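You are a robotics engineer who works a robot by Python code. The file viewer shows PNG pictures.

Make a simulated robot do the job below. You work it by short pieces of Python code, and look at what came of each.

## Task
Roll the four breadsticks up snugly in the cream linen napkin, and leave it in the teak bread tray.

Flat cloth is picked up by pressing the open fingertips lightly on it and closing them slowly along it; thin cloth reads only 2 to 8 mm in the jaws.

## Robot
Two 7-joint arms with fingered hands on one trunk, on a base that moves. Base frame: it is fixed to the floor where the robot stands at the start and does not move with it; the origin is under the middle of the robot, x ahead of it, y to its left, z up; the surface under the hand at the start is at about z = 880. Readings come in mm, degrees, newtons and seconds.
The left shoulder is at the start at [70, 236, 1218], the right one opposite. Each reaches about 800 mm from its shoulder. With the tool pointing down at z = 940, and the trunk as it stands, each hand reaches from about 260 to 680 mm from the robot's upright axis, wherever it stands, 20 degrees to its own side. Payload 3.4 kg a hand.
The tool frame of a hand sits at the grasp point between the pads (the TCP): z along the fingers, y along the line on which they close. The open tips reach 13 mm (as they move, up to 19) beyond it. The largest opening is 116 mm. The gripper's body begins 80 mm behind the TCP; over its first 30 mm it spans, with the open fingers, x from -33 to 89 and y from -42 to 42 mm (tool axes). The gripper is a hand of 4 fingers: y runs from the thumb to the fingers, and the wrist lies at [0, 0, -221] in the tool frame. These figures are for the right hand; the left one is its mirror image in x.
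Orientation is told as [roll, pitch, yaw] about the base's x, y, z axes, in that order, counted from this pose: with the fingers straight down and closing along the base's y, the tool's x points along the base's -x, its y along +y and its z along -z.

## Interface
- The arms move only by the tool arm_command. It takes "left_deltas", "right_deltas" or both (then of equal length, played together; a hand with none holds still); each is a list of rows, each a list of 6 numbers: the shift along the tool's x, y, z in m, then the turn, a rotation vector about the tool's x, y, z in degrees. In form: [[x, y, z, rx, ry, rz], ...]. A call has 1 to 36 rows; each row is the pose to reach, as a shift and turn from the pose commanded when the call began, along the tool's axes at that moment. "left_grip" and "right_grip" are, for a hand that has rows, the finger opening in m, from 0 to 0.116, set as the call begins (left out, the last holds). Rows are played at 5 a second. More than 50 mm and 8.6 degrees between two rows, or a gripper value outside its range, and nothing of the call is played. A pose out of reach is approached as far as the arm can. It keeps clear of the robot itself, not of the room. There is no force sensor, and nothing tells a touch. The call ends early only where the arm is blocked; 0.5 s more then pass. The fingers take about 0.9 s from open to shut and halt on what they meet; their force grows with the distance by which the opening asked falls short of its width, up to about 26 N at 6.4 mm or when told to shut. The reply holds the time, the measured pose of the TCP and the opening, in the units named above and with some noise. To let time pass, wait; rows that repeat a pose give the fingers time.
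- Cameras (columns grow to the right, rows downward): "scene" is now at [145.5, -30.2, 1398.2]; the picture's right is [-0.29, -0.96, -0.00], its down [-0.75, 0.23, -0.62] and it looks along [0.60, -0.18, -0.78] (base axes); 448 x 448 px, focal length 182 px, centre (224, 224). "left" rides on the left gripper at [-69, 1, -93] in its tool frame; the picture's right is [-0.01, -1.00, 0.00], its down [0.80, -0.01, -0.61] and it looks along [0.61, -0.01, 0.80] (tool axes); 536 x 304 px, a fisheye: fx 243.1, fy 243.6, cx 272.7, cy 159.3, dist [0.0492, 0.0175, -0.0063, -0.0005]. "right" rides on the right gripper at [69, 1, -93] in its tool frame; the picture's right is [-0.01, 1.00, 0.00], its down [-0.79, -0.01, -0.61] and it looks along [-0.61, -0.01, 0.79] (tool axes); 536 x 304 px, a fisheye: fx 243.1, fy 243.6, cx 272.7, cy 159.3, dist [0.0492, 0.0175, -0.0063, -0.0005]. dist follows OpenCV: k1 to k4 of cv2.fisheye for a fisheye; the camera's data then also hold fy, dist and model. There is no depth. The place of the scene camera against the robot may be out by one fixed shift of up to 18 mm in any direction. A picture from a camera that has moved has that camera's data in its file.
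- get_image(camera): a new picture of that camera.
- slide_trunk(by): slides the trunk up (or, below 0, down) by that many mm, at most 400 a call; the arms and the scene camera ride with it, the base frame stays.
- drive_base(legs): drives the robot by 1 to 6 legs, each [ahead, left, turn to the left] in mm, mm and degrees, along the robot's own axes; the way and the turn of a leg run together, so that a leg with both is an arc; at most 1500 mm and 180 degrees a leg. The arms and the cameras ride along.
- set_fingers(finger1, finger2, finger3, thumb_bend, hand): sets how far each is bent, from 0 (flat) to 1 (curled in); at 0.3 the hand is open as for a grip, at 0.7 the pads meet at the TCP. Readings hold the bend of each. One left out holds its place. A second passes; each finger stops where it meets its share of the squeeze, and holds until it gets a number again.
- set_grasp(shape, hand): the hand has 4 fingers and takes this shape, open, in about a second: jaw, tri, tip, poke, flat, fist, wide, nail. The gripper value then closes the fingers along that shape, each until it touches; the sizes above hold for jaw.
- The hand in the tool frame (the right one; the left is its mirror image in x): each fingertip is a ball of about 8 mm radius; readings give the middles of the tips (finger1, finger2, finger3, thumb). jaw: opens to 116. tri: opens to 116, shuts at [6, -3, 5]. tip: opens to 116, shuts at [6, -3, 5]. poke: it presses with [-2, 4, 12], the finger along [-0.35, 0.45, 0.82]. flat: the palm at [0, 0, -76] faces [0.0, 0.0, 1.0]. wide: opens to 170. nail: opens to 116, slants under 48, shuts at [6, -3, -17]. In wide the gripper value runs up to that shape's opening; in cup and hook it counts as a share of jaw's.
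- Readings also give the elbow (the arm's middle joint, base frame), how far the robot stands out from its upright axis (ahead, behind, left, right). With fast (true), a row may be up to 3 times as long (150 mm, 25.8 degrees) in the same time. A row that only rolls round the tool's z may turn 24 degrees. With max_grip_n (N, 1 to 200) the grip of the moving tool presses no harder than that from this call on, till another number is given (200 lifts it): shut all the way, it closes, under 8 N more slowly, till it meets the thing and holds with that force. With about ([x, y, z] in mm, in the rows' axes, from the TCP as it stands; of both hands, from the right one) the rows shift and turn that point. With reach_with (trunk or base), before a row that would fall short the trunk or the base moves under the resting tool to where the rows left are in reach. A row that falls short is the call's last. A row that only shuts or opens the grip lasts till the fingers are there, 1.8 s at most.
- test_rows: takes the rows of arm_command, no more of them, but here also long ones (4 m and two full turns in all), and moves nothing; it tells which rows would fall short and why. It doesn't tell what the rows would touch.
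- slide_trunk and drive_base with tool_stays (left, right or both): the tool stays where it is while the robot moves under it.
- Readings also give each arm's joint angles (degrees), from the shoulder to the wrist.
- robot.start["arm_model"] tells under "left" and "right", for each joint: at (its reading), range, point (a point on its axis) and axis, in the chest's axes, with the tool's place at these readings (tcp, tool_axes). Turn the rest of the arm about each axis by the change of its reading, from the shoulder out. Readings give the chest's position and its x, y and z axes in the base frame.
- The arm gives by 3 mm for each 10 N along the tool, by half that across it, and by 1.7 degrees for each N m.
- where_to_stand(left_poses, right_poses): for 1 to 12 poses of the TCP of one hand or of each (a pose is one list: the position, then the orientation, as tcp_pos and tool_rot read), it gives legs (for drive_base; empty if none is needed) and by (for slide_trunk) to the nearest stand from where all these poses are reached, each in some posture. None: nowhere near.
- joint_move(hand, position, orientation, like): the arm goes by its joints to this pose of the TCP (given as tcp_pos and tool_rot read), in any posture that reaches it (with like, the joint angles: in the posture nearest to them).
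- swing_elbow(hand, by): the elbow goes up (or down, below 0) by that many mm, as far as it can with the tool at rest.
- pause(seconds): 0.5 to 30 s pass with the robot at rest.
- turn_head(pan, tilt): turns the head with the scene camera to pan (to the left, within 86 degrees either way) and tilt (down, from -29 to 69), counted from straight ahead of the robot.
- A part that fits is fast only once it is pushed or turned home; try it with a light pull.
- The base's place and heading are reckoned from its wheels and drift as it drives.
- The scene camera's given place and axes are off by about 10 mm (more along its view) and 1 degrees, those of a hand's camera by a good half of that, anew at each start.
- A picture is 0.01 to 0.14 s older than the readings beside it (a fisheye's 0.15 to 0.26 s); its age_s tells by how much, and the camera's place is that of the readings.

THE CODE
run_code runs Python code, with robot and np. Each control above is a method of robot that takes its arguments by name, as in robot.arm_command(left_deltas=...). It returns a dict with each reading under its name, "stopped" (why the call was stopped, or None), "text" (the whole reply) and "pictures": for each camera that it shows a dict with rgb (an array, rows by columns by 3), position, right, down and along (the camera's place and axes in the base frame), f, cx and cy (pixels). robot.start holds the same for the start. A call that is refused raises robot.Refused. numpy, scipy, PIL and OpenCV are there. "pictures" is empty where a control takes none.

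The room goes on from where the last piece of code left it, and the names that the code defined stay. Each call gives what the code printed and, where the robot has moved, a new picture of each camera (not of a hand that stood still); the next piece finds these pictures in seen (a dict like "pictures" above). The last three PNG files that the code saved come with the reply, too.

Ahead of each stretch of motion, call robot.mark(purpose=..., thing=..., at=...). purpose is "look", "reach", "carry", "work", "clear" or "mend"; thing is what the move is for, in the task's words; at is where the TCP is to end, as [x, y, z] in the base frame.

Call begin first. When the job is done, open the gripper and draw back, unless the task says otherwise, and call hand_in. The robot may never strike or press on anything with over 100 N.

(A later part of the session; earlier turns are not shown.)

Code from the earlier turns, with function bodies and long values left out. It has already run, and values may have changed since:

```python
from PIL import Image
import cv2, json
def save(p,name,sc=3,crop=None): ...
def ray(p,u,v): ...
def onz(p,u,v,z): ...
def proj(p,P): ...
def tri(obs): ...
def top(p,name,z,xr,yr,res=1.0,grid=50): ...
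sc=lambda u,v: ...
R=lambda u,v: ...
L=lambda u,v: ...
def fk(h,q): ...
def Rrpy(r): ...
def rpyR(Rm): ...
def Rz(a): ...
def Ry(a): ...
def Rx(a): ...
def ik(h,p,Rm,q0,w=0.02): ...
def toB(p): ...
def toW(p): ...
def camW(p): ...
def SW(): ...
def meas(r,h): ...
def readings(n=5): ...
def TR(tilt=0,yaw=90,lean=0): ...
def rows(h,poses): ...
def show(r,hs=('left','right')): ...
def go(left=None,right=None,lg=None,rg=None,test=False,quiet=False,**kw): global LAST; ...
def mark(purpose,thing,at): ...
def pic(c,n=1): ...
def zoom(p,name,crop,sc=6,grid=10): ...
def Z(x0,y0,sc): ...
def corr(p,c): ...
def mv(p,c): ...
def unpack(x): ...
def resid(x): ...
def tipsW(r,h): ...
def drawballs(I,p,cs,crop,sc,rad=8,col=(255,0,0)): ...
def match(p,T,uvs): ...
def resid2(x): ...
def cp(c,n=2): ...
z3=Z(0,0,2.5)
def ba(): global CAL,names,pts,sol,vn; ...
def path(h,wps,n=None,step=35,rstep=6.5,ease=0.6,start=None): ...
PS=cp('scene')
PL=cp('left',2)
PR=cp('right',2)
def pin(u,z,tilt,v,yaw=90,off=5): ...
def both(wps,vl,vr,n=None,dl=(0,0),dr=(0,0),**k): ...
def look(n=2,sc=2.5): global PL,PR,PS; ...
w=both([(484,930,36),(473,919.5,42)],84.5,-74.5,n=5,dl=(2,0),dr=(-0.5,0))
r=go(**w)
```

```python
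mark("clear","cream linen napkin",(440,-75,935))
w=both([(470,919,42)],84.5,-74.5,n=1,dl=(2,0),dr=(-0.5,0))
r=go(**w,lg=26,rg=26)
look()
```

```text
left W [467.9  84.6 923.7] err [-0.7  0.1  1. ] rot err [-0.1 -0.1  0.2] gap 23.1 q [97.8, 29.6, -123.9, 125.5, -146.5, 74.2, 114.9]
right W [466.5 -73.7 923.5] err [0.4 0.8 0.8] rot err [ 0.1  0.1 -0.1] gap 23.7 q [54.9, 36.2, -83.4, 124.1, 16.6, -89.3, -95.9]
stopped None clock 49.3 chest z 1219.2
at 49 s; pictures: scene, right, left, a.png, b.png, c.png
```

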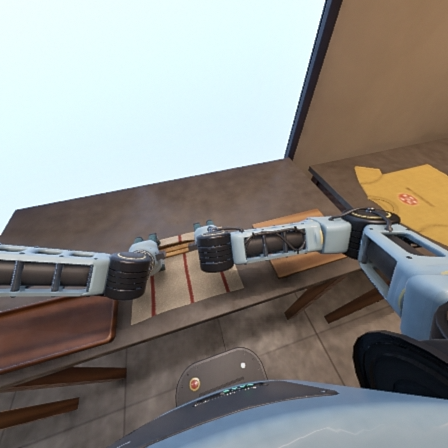

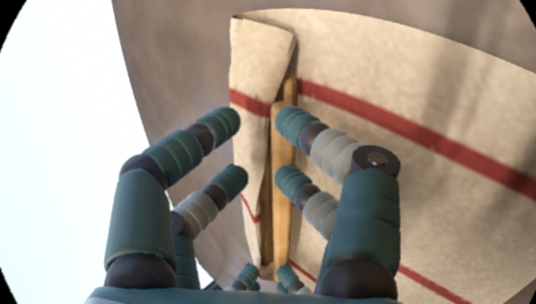

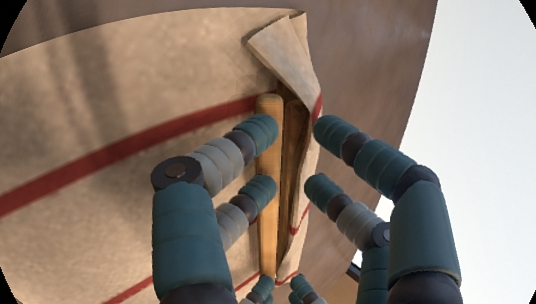

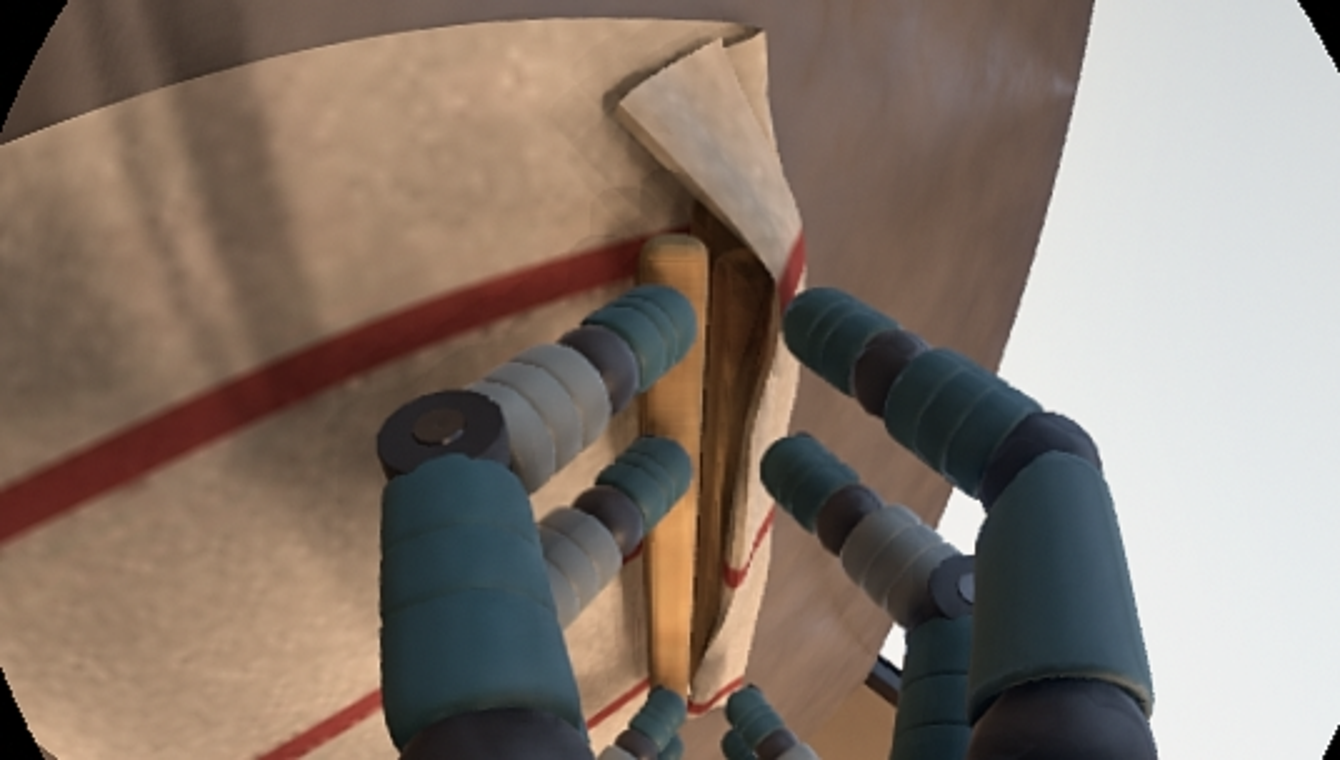

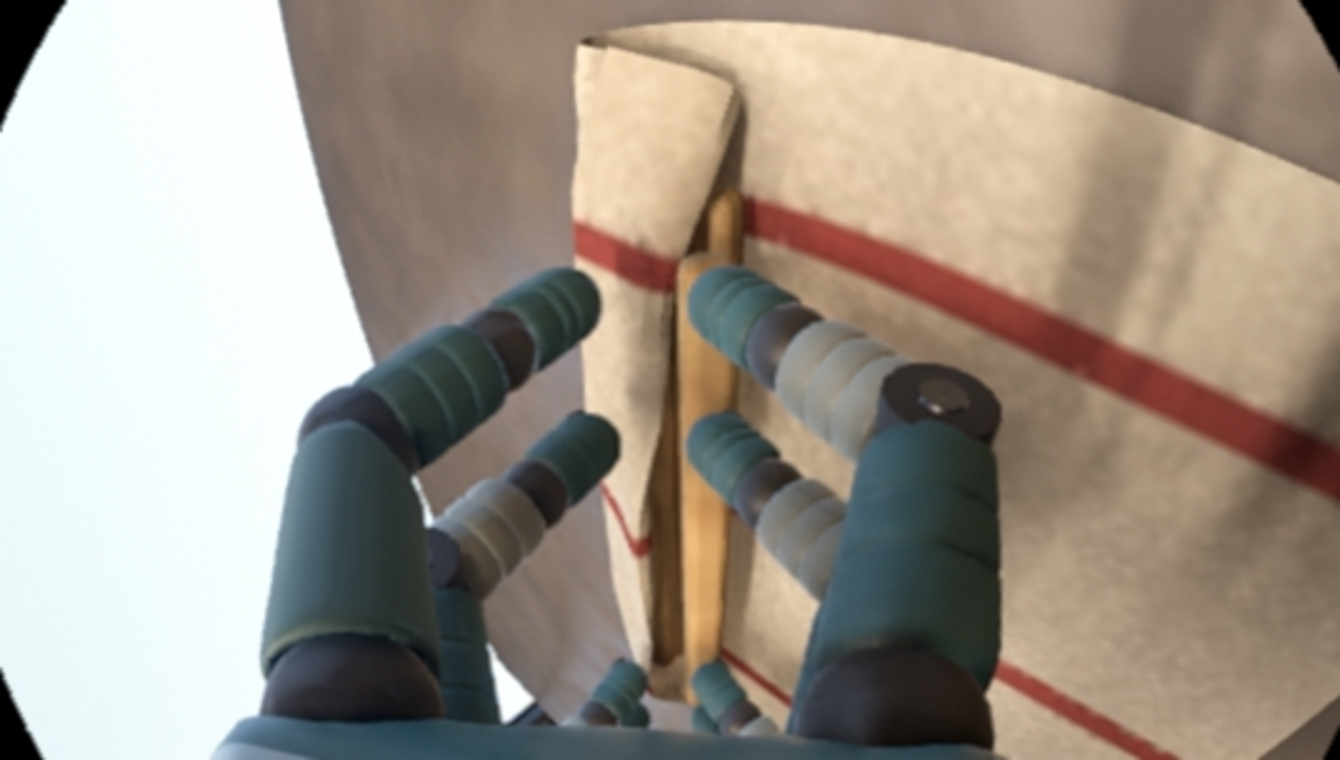

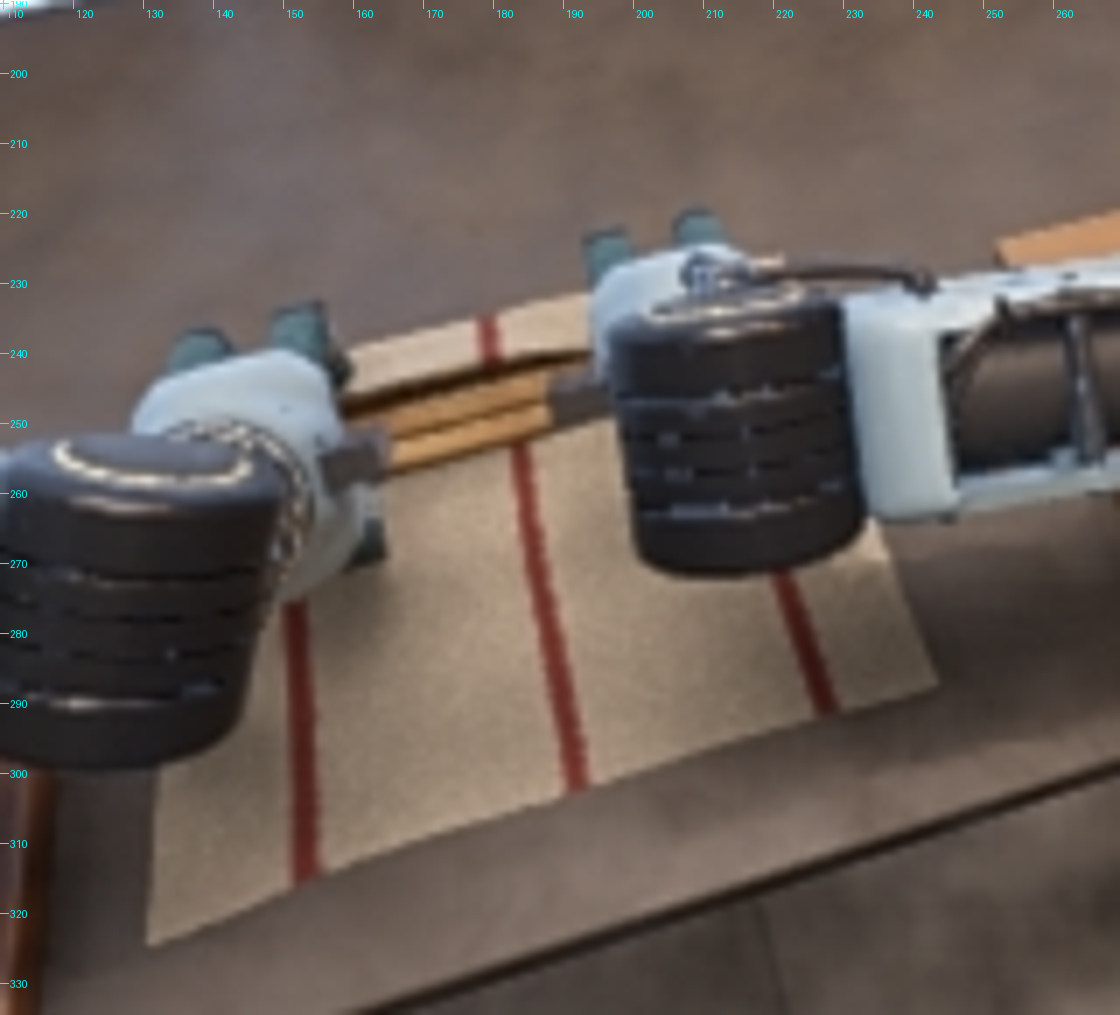

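```python
PL=cp('left',4); PR=cp('right',4)
def gam(p,g=0.7):
    q=dict(p); q['rgb']=(255*(p['rgb']/255.)**g).astype(np.uint8); return q
zoom(gam(PL),'a.png',(220,0,350,304),4)
zoom(gam(PR),'b.png',(210,0,340,304),4)
I=Image.new('RGB',(1040,1216)); I.paste(Image.open('a.png'),(0,0)); I.paste(Image.open('b.png'),(520,0)); I.save('a.png')
top(gam(PL),'b.png',905,(420,560),(-150,200),0.3,grid=10)
top(gam(PR),'c.png',905,(420,560),(-170,180),0.3,grid=10)
print([t.round() for t in tipsW(LAST,'left')],[t.round() for t in tipsW(LAST,'right')])
```

```text
[array([456., 104., 907.]), array([456.,  66., 906.]), array([487.,  66., 933.]), array([487., 104., 934.])] [array([454., -93., 906.]), array([455., -55., 907.]), array([485., -55., 933.]), array([485., -93., 934.])]
at 49 s; pictures: a.png, b.png, c.png
```

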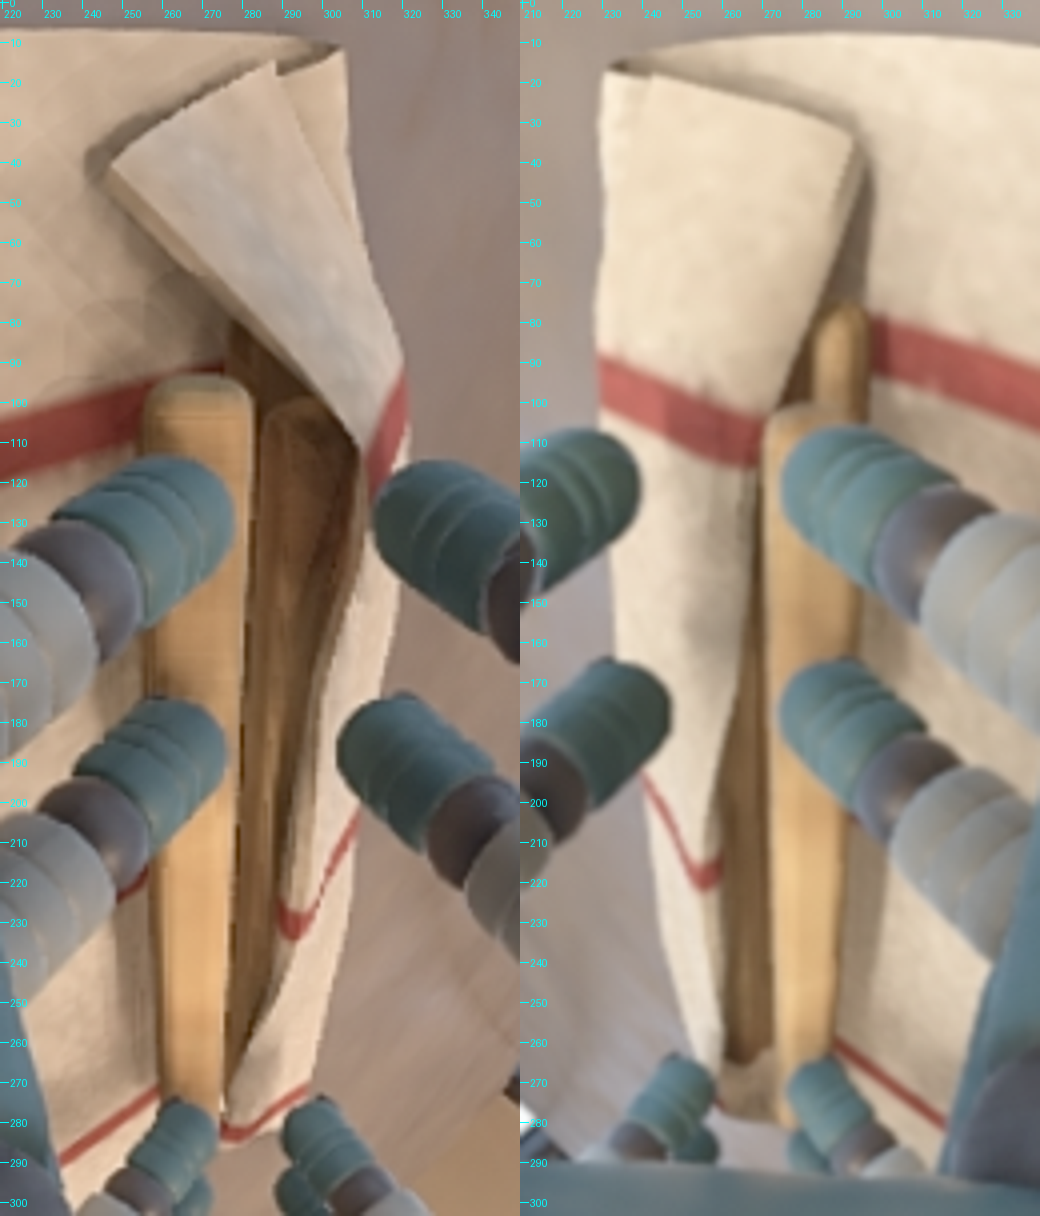

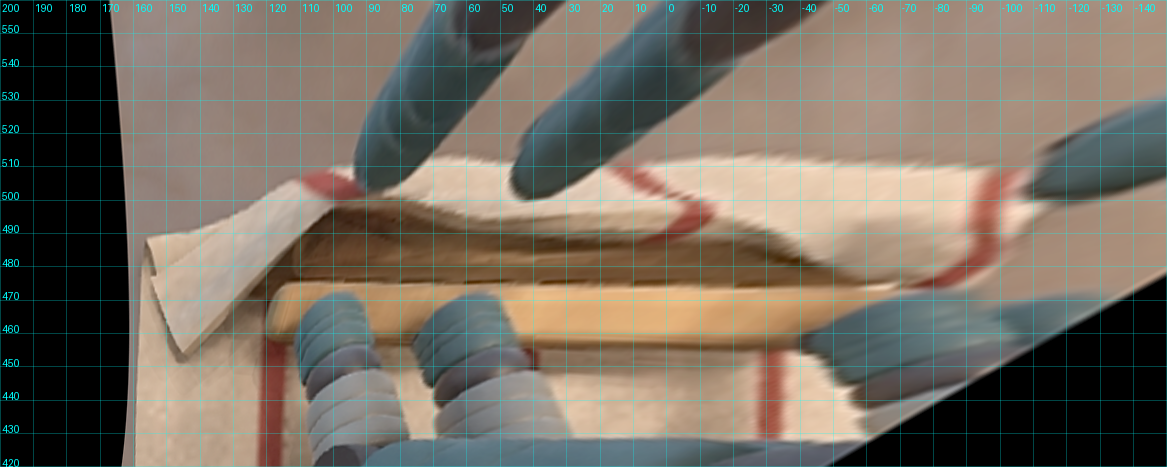

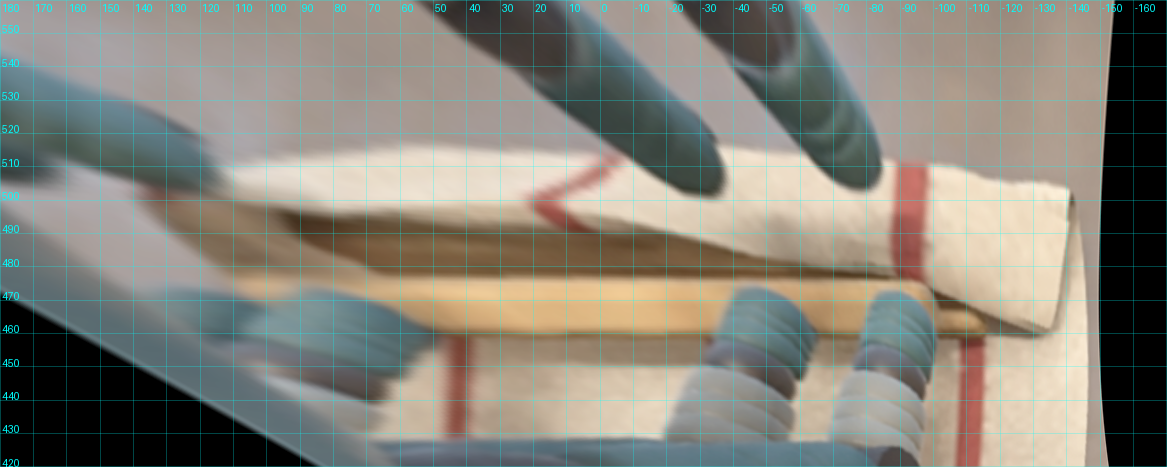

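```python
def ball(u,z,tilt,v,y,yaw=90):
    Q=TR(tilt,yaw); return (np.array([u,v,z],float)-Q@np.array([0,y,5.]),Q)
mark("mend","breadsticks",(484,-74,912))
for h in('left','right'):
    r=robot.set_fingers(hand=h,finger3=0.45,thumb_bend=0.45)
print(r['left_fingertips'],r['right_fingertips'])
print([t.round() for t in tipsW(r,'left')],[t.round() for t in tipsW(r,'right')])
look()
```

```text
[[-18.9, 21.5, 5.5], [18.3, 21.2, 4.4], [19.4, -44.1, 4.6], [-18.9, -45.3, 4.3]] [[19.8, 21.4, 3.7], [-19.5, 21.1, 4.7], [-18.3, -37.8, 5.9], [18.6, -44.1, 4.4]]
[array([456., 103., 905.]), array([455.,  66., 906.]), array([504.,  65., 950.]), array([505., 104., 951.])] [array([453., -93., 906.]), array([454., -54., 906.]), array([499., -55., 944.]), array([503., -92., 949.])]
at 52 s; pictures: scene, right, left, a.png, b.png, c.png
```

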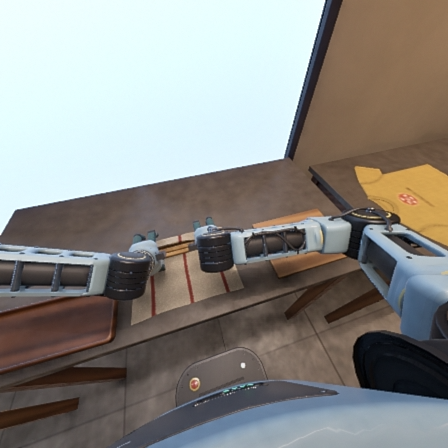

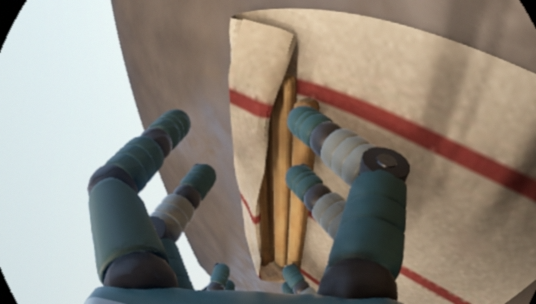

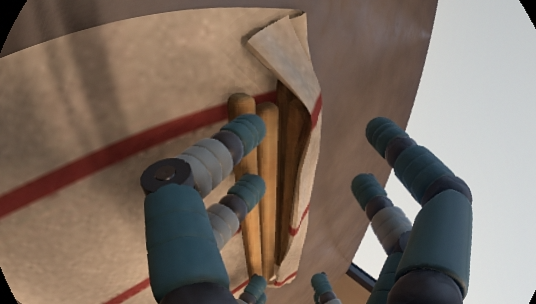

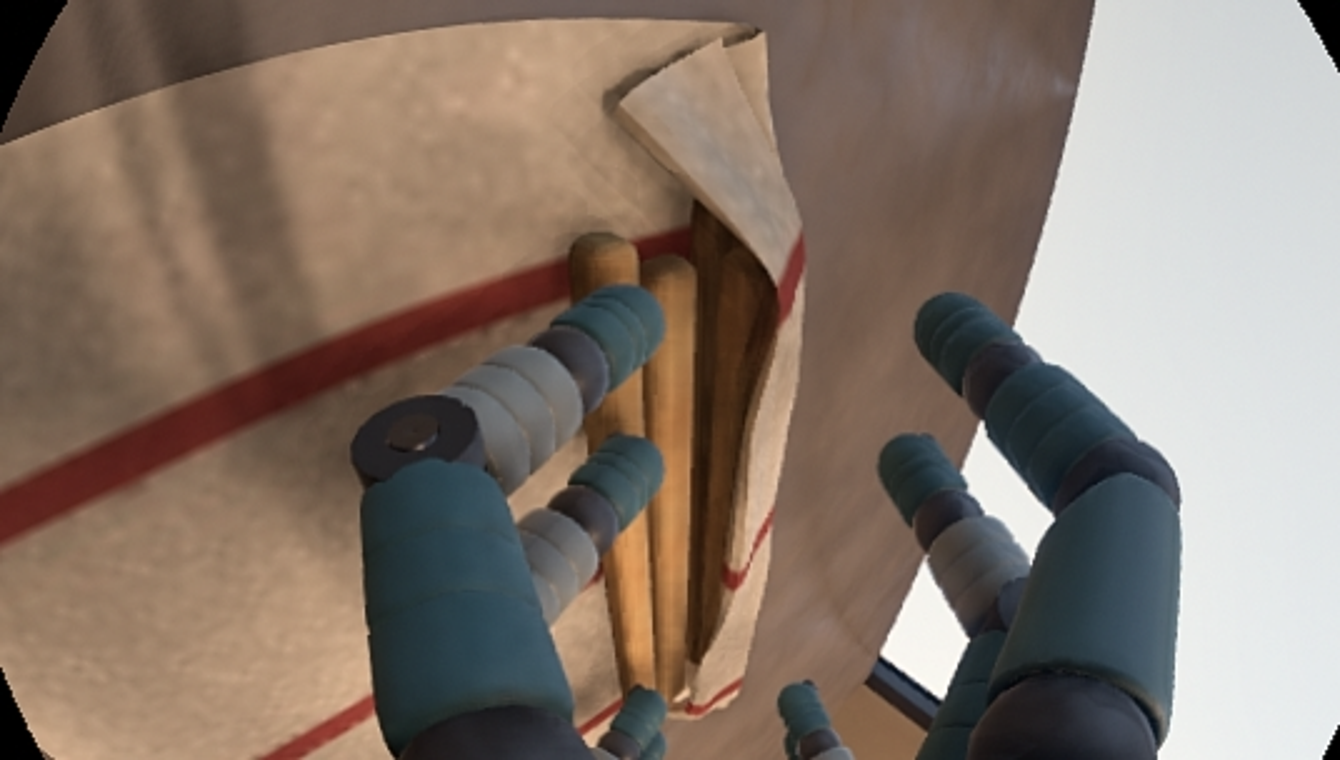

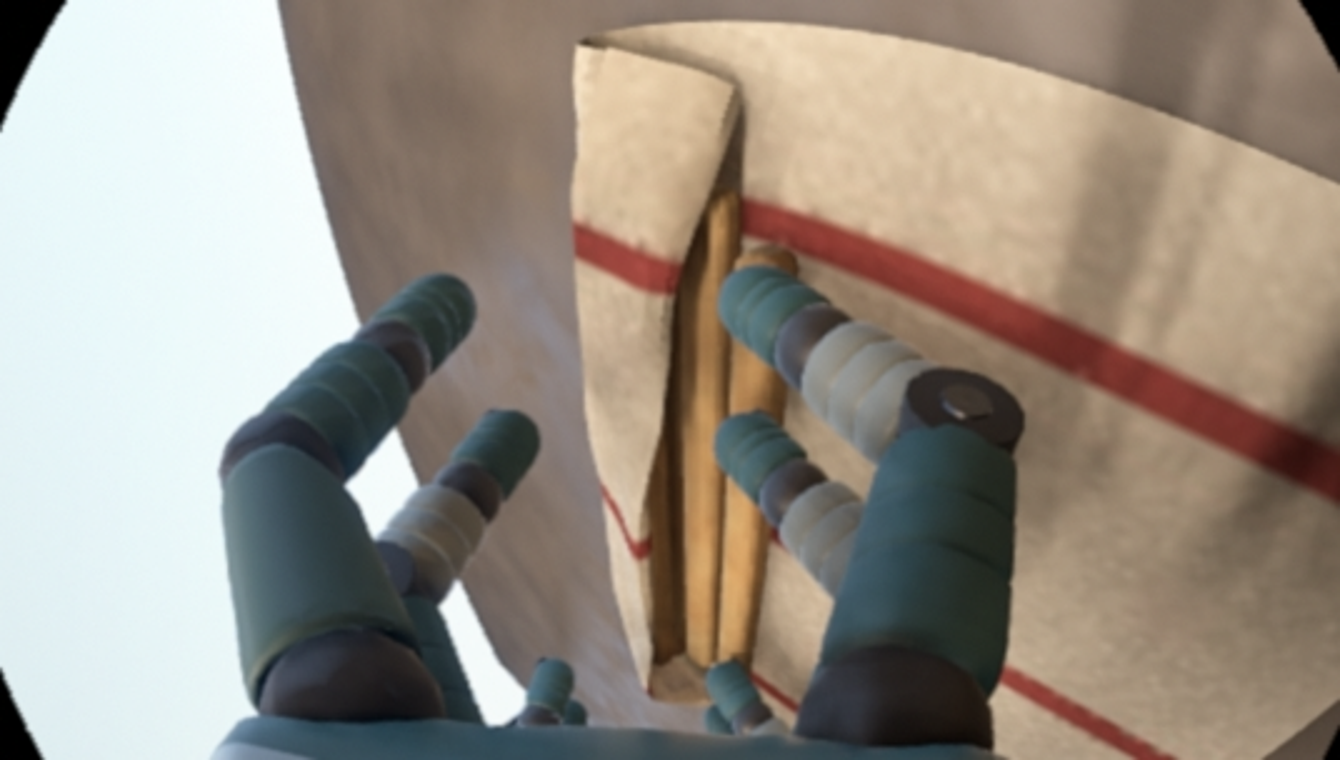

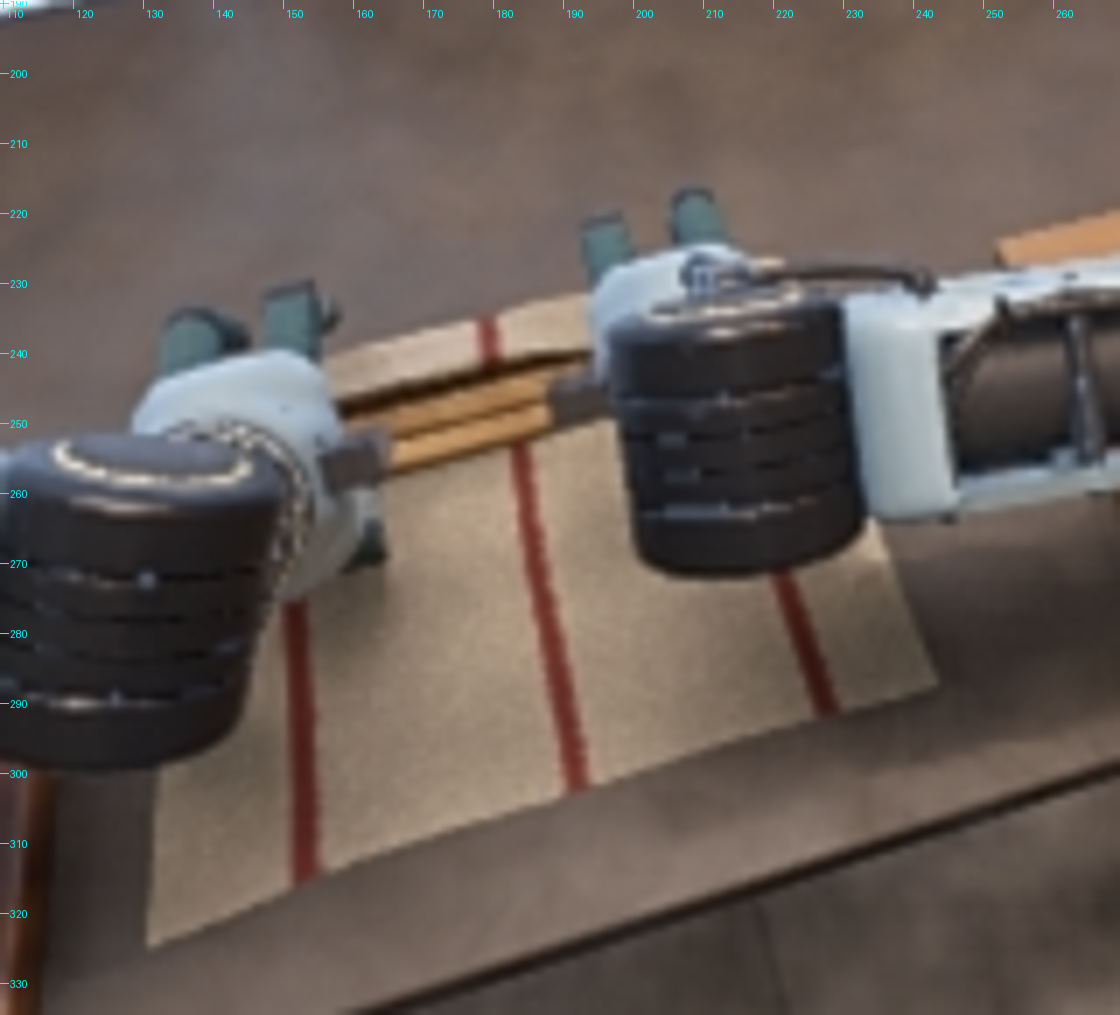

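```python
PL=cp('left',4); PR=cp('right',4)
I=Image.new('RGB',(1080,1216)); I.paste(zoom(gam(PL),None,(205,0,340,304),4),(0,0)); I.paste(zoom(gam(PR),None,(210,0,345,304),4),(540,0)); I.save('a.png')
top(gam(PL),'b.png',888,(420,560),(-150,200),0.3,grid=10)
top(gam(PR),'c.png',888,(420,560),(-170,180),0.3,grid=10)
print(PL['position'],PR['position'],PS['position'])
```

```text
[394.45320152 160.646261   984.9707945 ] [ 394.27477793 -150.70086704  991.4515022 ] [ 145.49330525  -39.96682727 1389.41006273]
at 52 s; pictures: a.png, b.png, c.png
```

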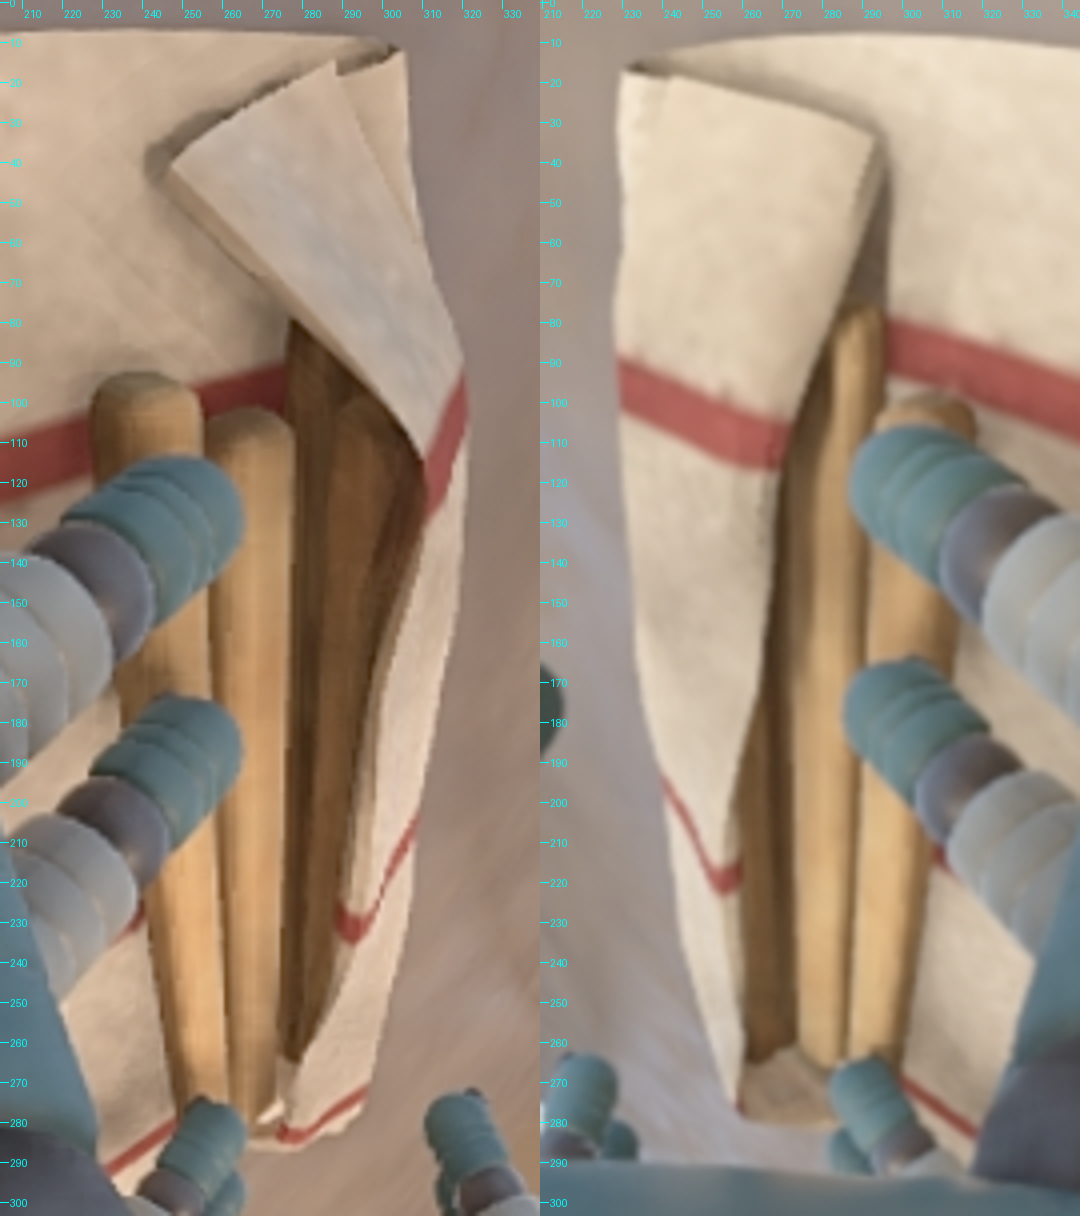

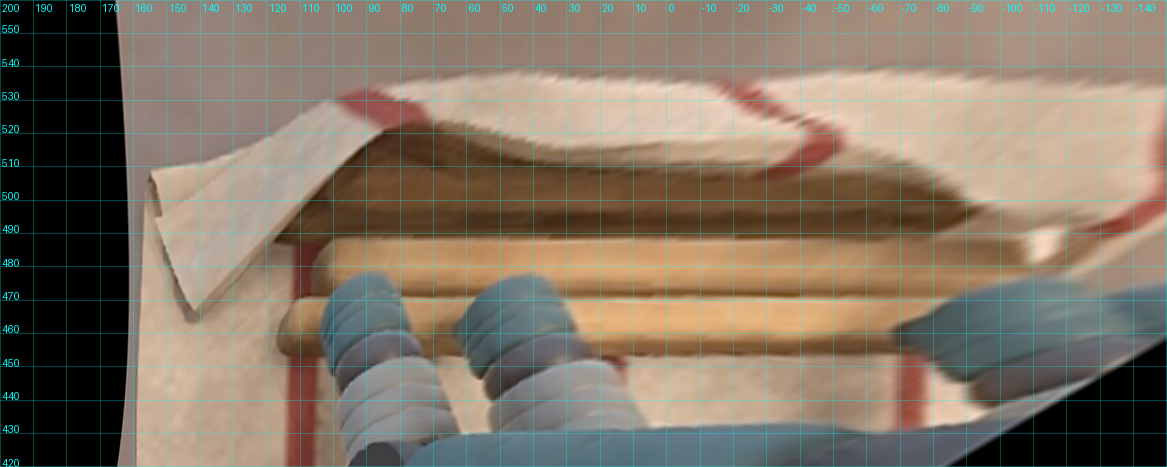

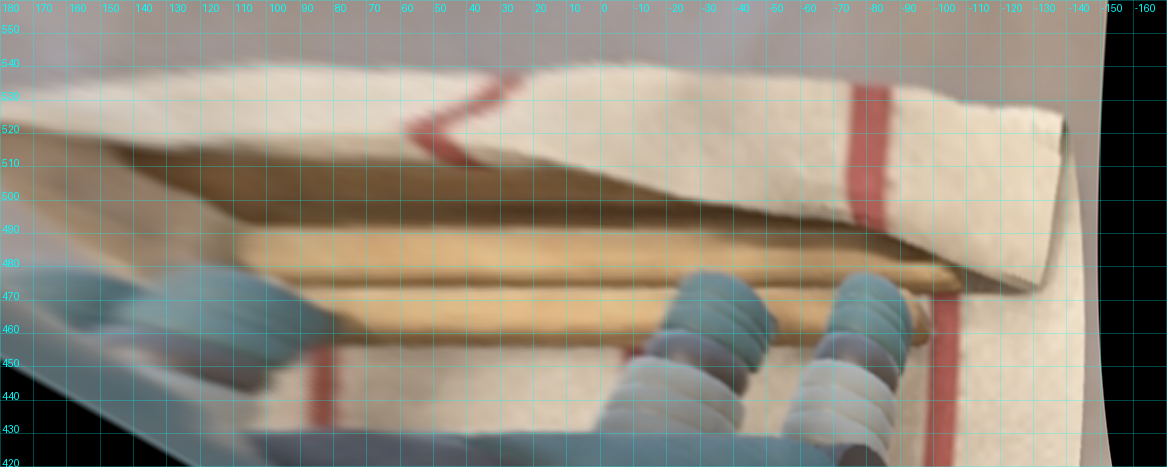

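```python
mark("mend","cream linen napkin",(515,-75,945))
w=both([(474,940,33),(497,948,15),(520,942,0)],84.5,-74.5,n=9)
r=go(**w)
robot.pause(seconds=0.5)
look()
```

```text
left W [519.2  83.4 947.6] err [-0.8 -1.1  0.6] rot err [-0.2  0.1  0.3] gap 50.5 q [97.4, 23.4, -108.8, 83.0, -81.0, 75.0, 57.9]
right W [519.2 -75.  948.2] err [-0.8 -0.5  1.2] rot err [-0.1 -0.1 -0.2] gap 50.8 q [67.2, 19.7, -66.7, 81.1, 65.7, -100.6, -125.5]
stopped None clock 54.8 chest z 1219.0
at 55 s; pictures: scene, right, left, a.png, b.png, c.png
```

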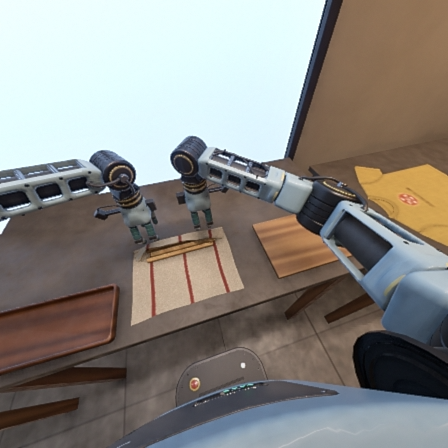

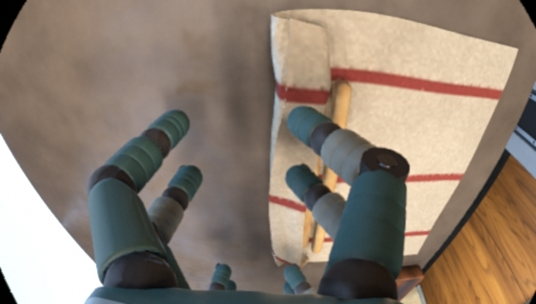

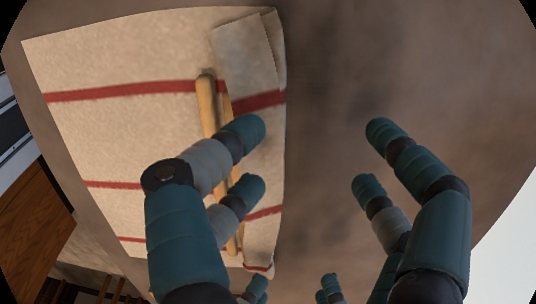

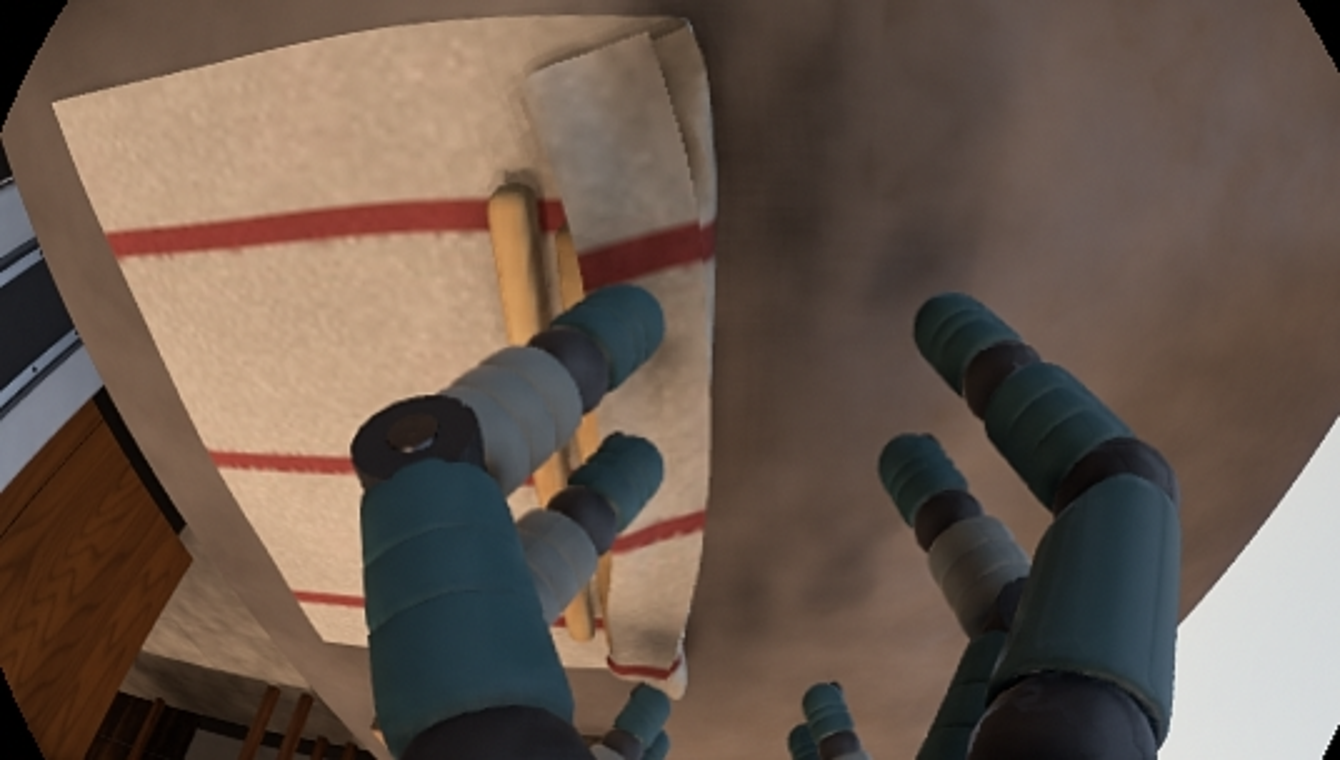

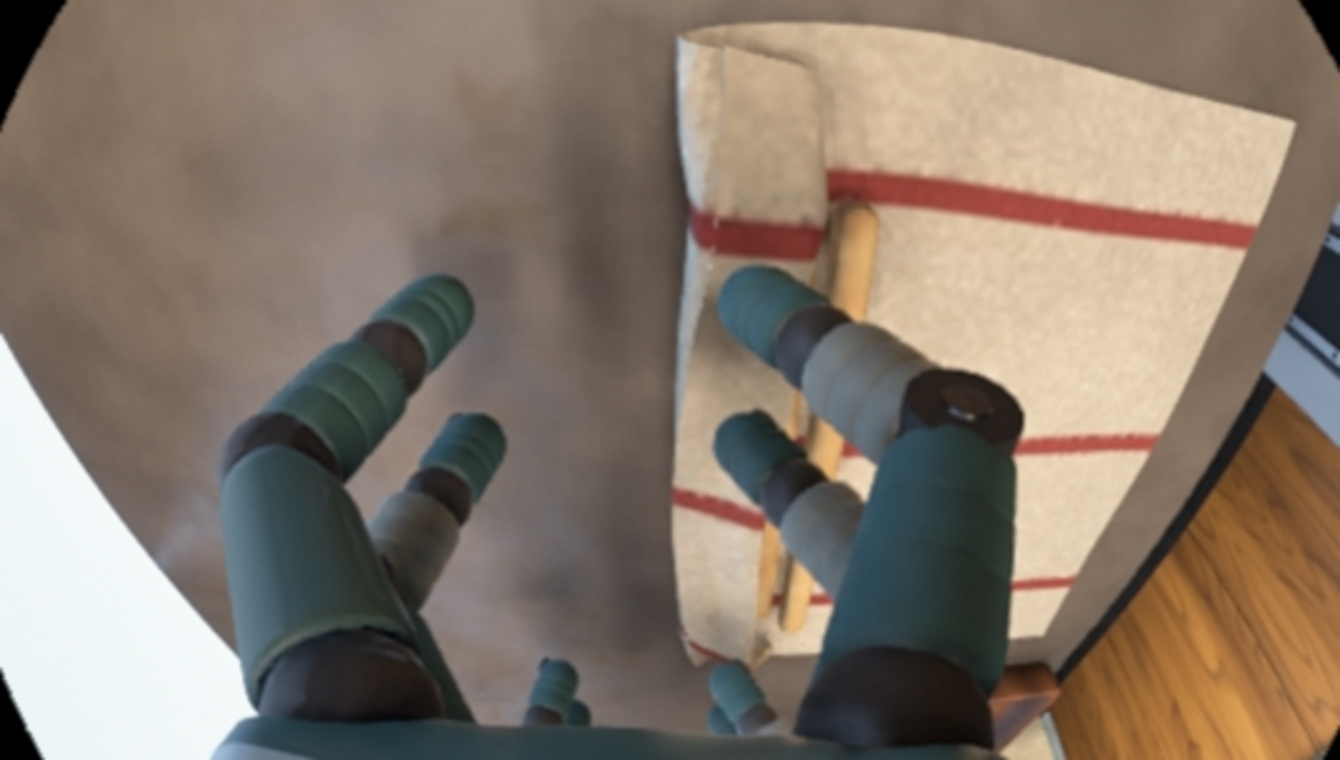

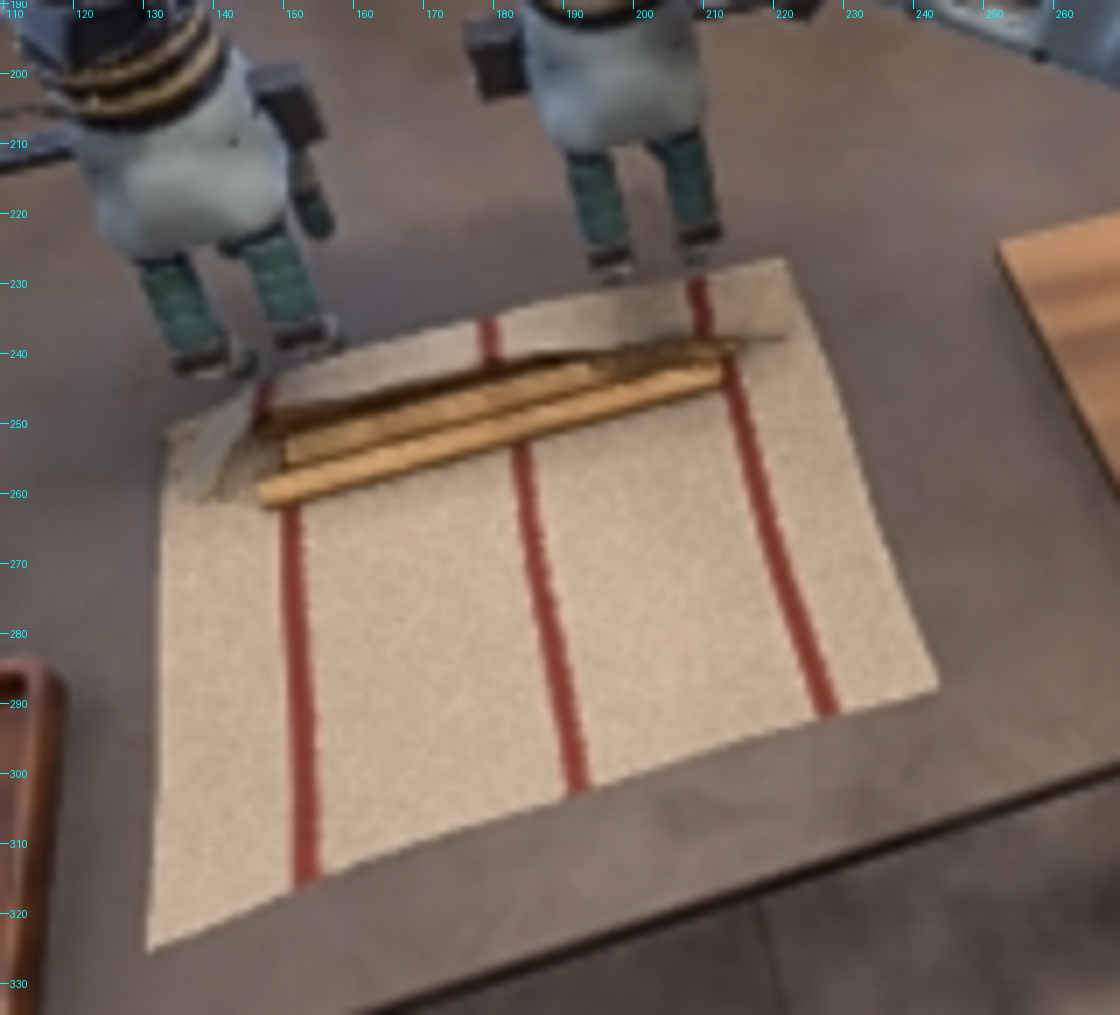

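```python
PL=cp('left',5); PR=cp('right',5)
def enh(p):
    q=dict(p); im=p['rgb'].astype(np.float32); b=cv2.GaussianBlur(im,(0,0),3); q['rgb']=np.clip(255*((im+1.5*(im-b)).clip(0,255)/255)**0.85,0,255).astype(np.uint8); return q
I=Image.new('RGB',(1000,1216)); I.paste(zoom(enh(PL),None,(185,0,310,304),4),(0,0)); I.paste(zoom(enh(PR),None,(245,0,370,304),4),(500,0)); I.save('a.png')
top(enh(PL),'b.png',905,(440,540),(-150,180),0.25,grid=10)
top(enh(PR),'c.png',905,(440,540),(-150,180),0.25,grid=10)
```

```text
at 55 s; pictures: a.png, b.png, c.png
```

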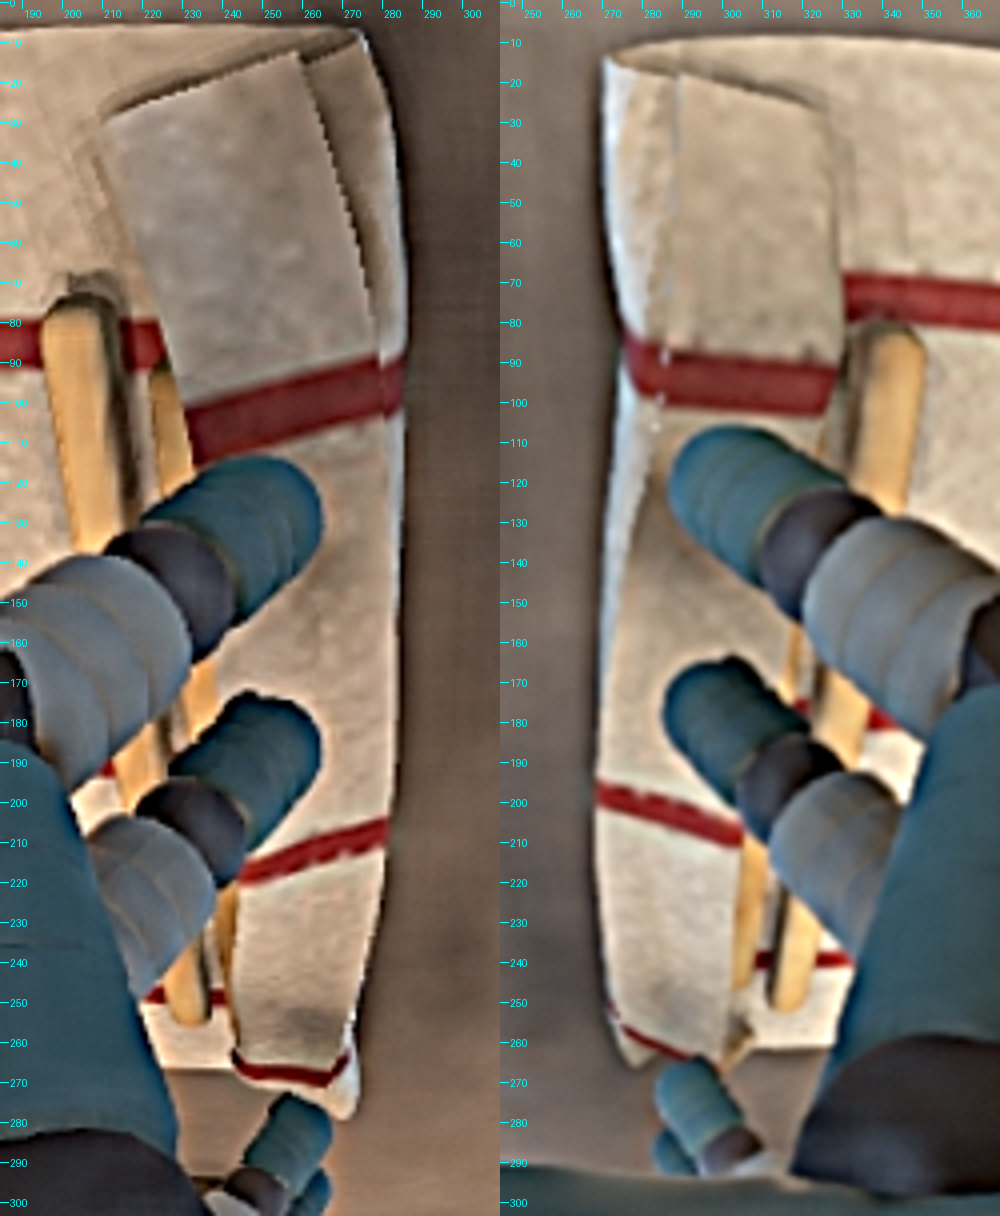

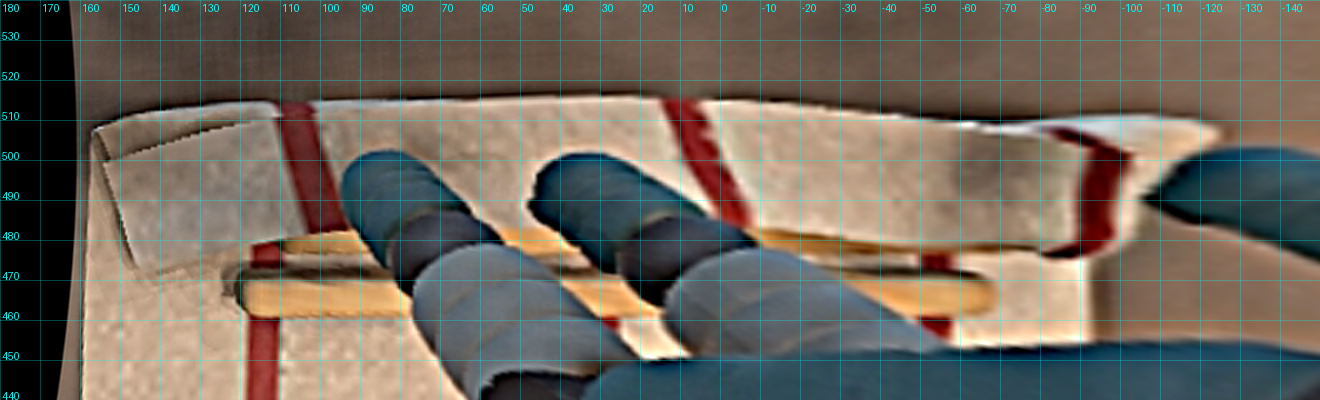

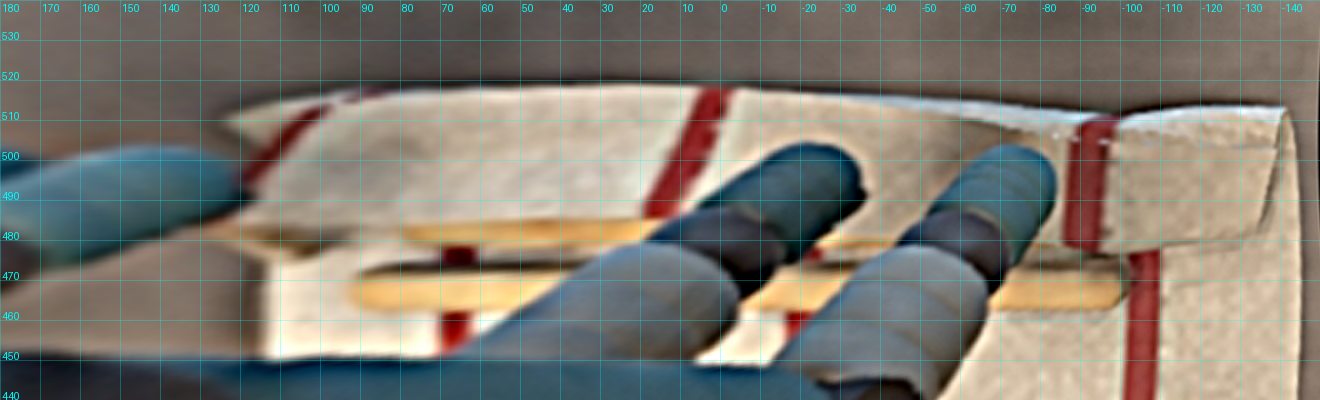

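```python
zl=lambda u,v:(u/4+185-.5,v/4-.5); zr=lambda u,v:((u-500)/4+245-.5,v/4-.5)
print('mid edge',tri([(PL,*zl(389,829)),(PR,*zr(596,793))]))
print('mid apex',tri([(PL,*zl(239,874)),(PR,*zr(742,837))]))
print('right stripe edge',tri([(PL,*zl(327,1078)),(PR,*zr(662,372))]))
print('right stripe apex',tri([(PL,*zl(240,1070)),(PR,*zr(833,391))]))
print('left stripe edge',tri([(PL,*zl(380,388)),(PR,*zr(625,1030))]))
print('left stripe apex',tri([(PL,*zl(190,437)),(PR,*zr(700,1066))]))
# clearance of tray etc
print([t.round() for t in tipsW(LAST,'left')],[t.round() for t in tipsW(LAST,'right')])
```

```text
mid edge (array([517.2,   5.7, 900. ]), [1.3, 1.3])
mid apex (array([486. ,   6.4, 913.1]), [1.1, 1.1])
right stripe edge (array([503.6, -93.9, 906.3]), [1.6, 1.6])
right stripe apex (array([477.6, -90.7, 905.9]), [0.2, 0.2])
left stripe edge (array([512.1, 105.2, 902.3]), [0.9, 0.9])
left stripe apex (array([487.9, 103.6, 916.1]), [3.7, 3.7])
[array([498., 102., 942.]), array([498.,  65., 943.]), array([565.,  65., 942.]), array([564., 102., 943.])] [array([498., -95., 944.]), array([498., -55., 943.]), array([564., -56., 943.]), array([563., -94., 944.])]
at 55 s; pictures: none, as the robot has not moved
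```

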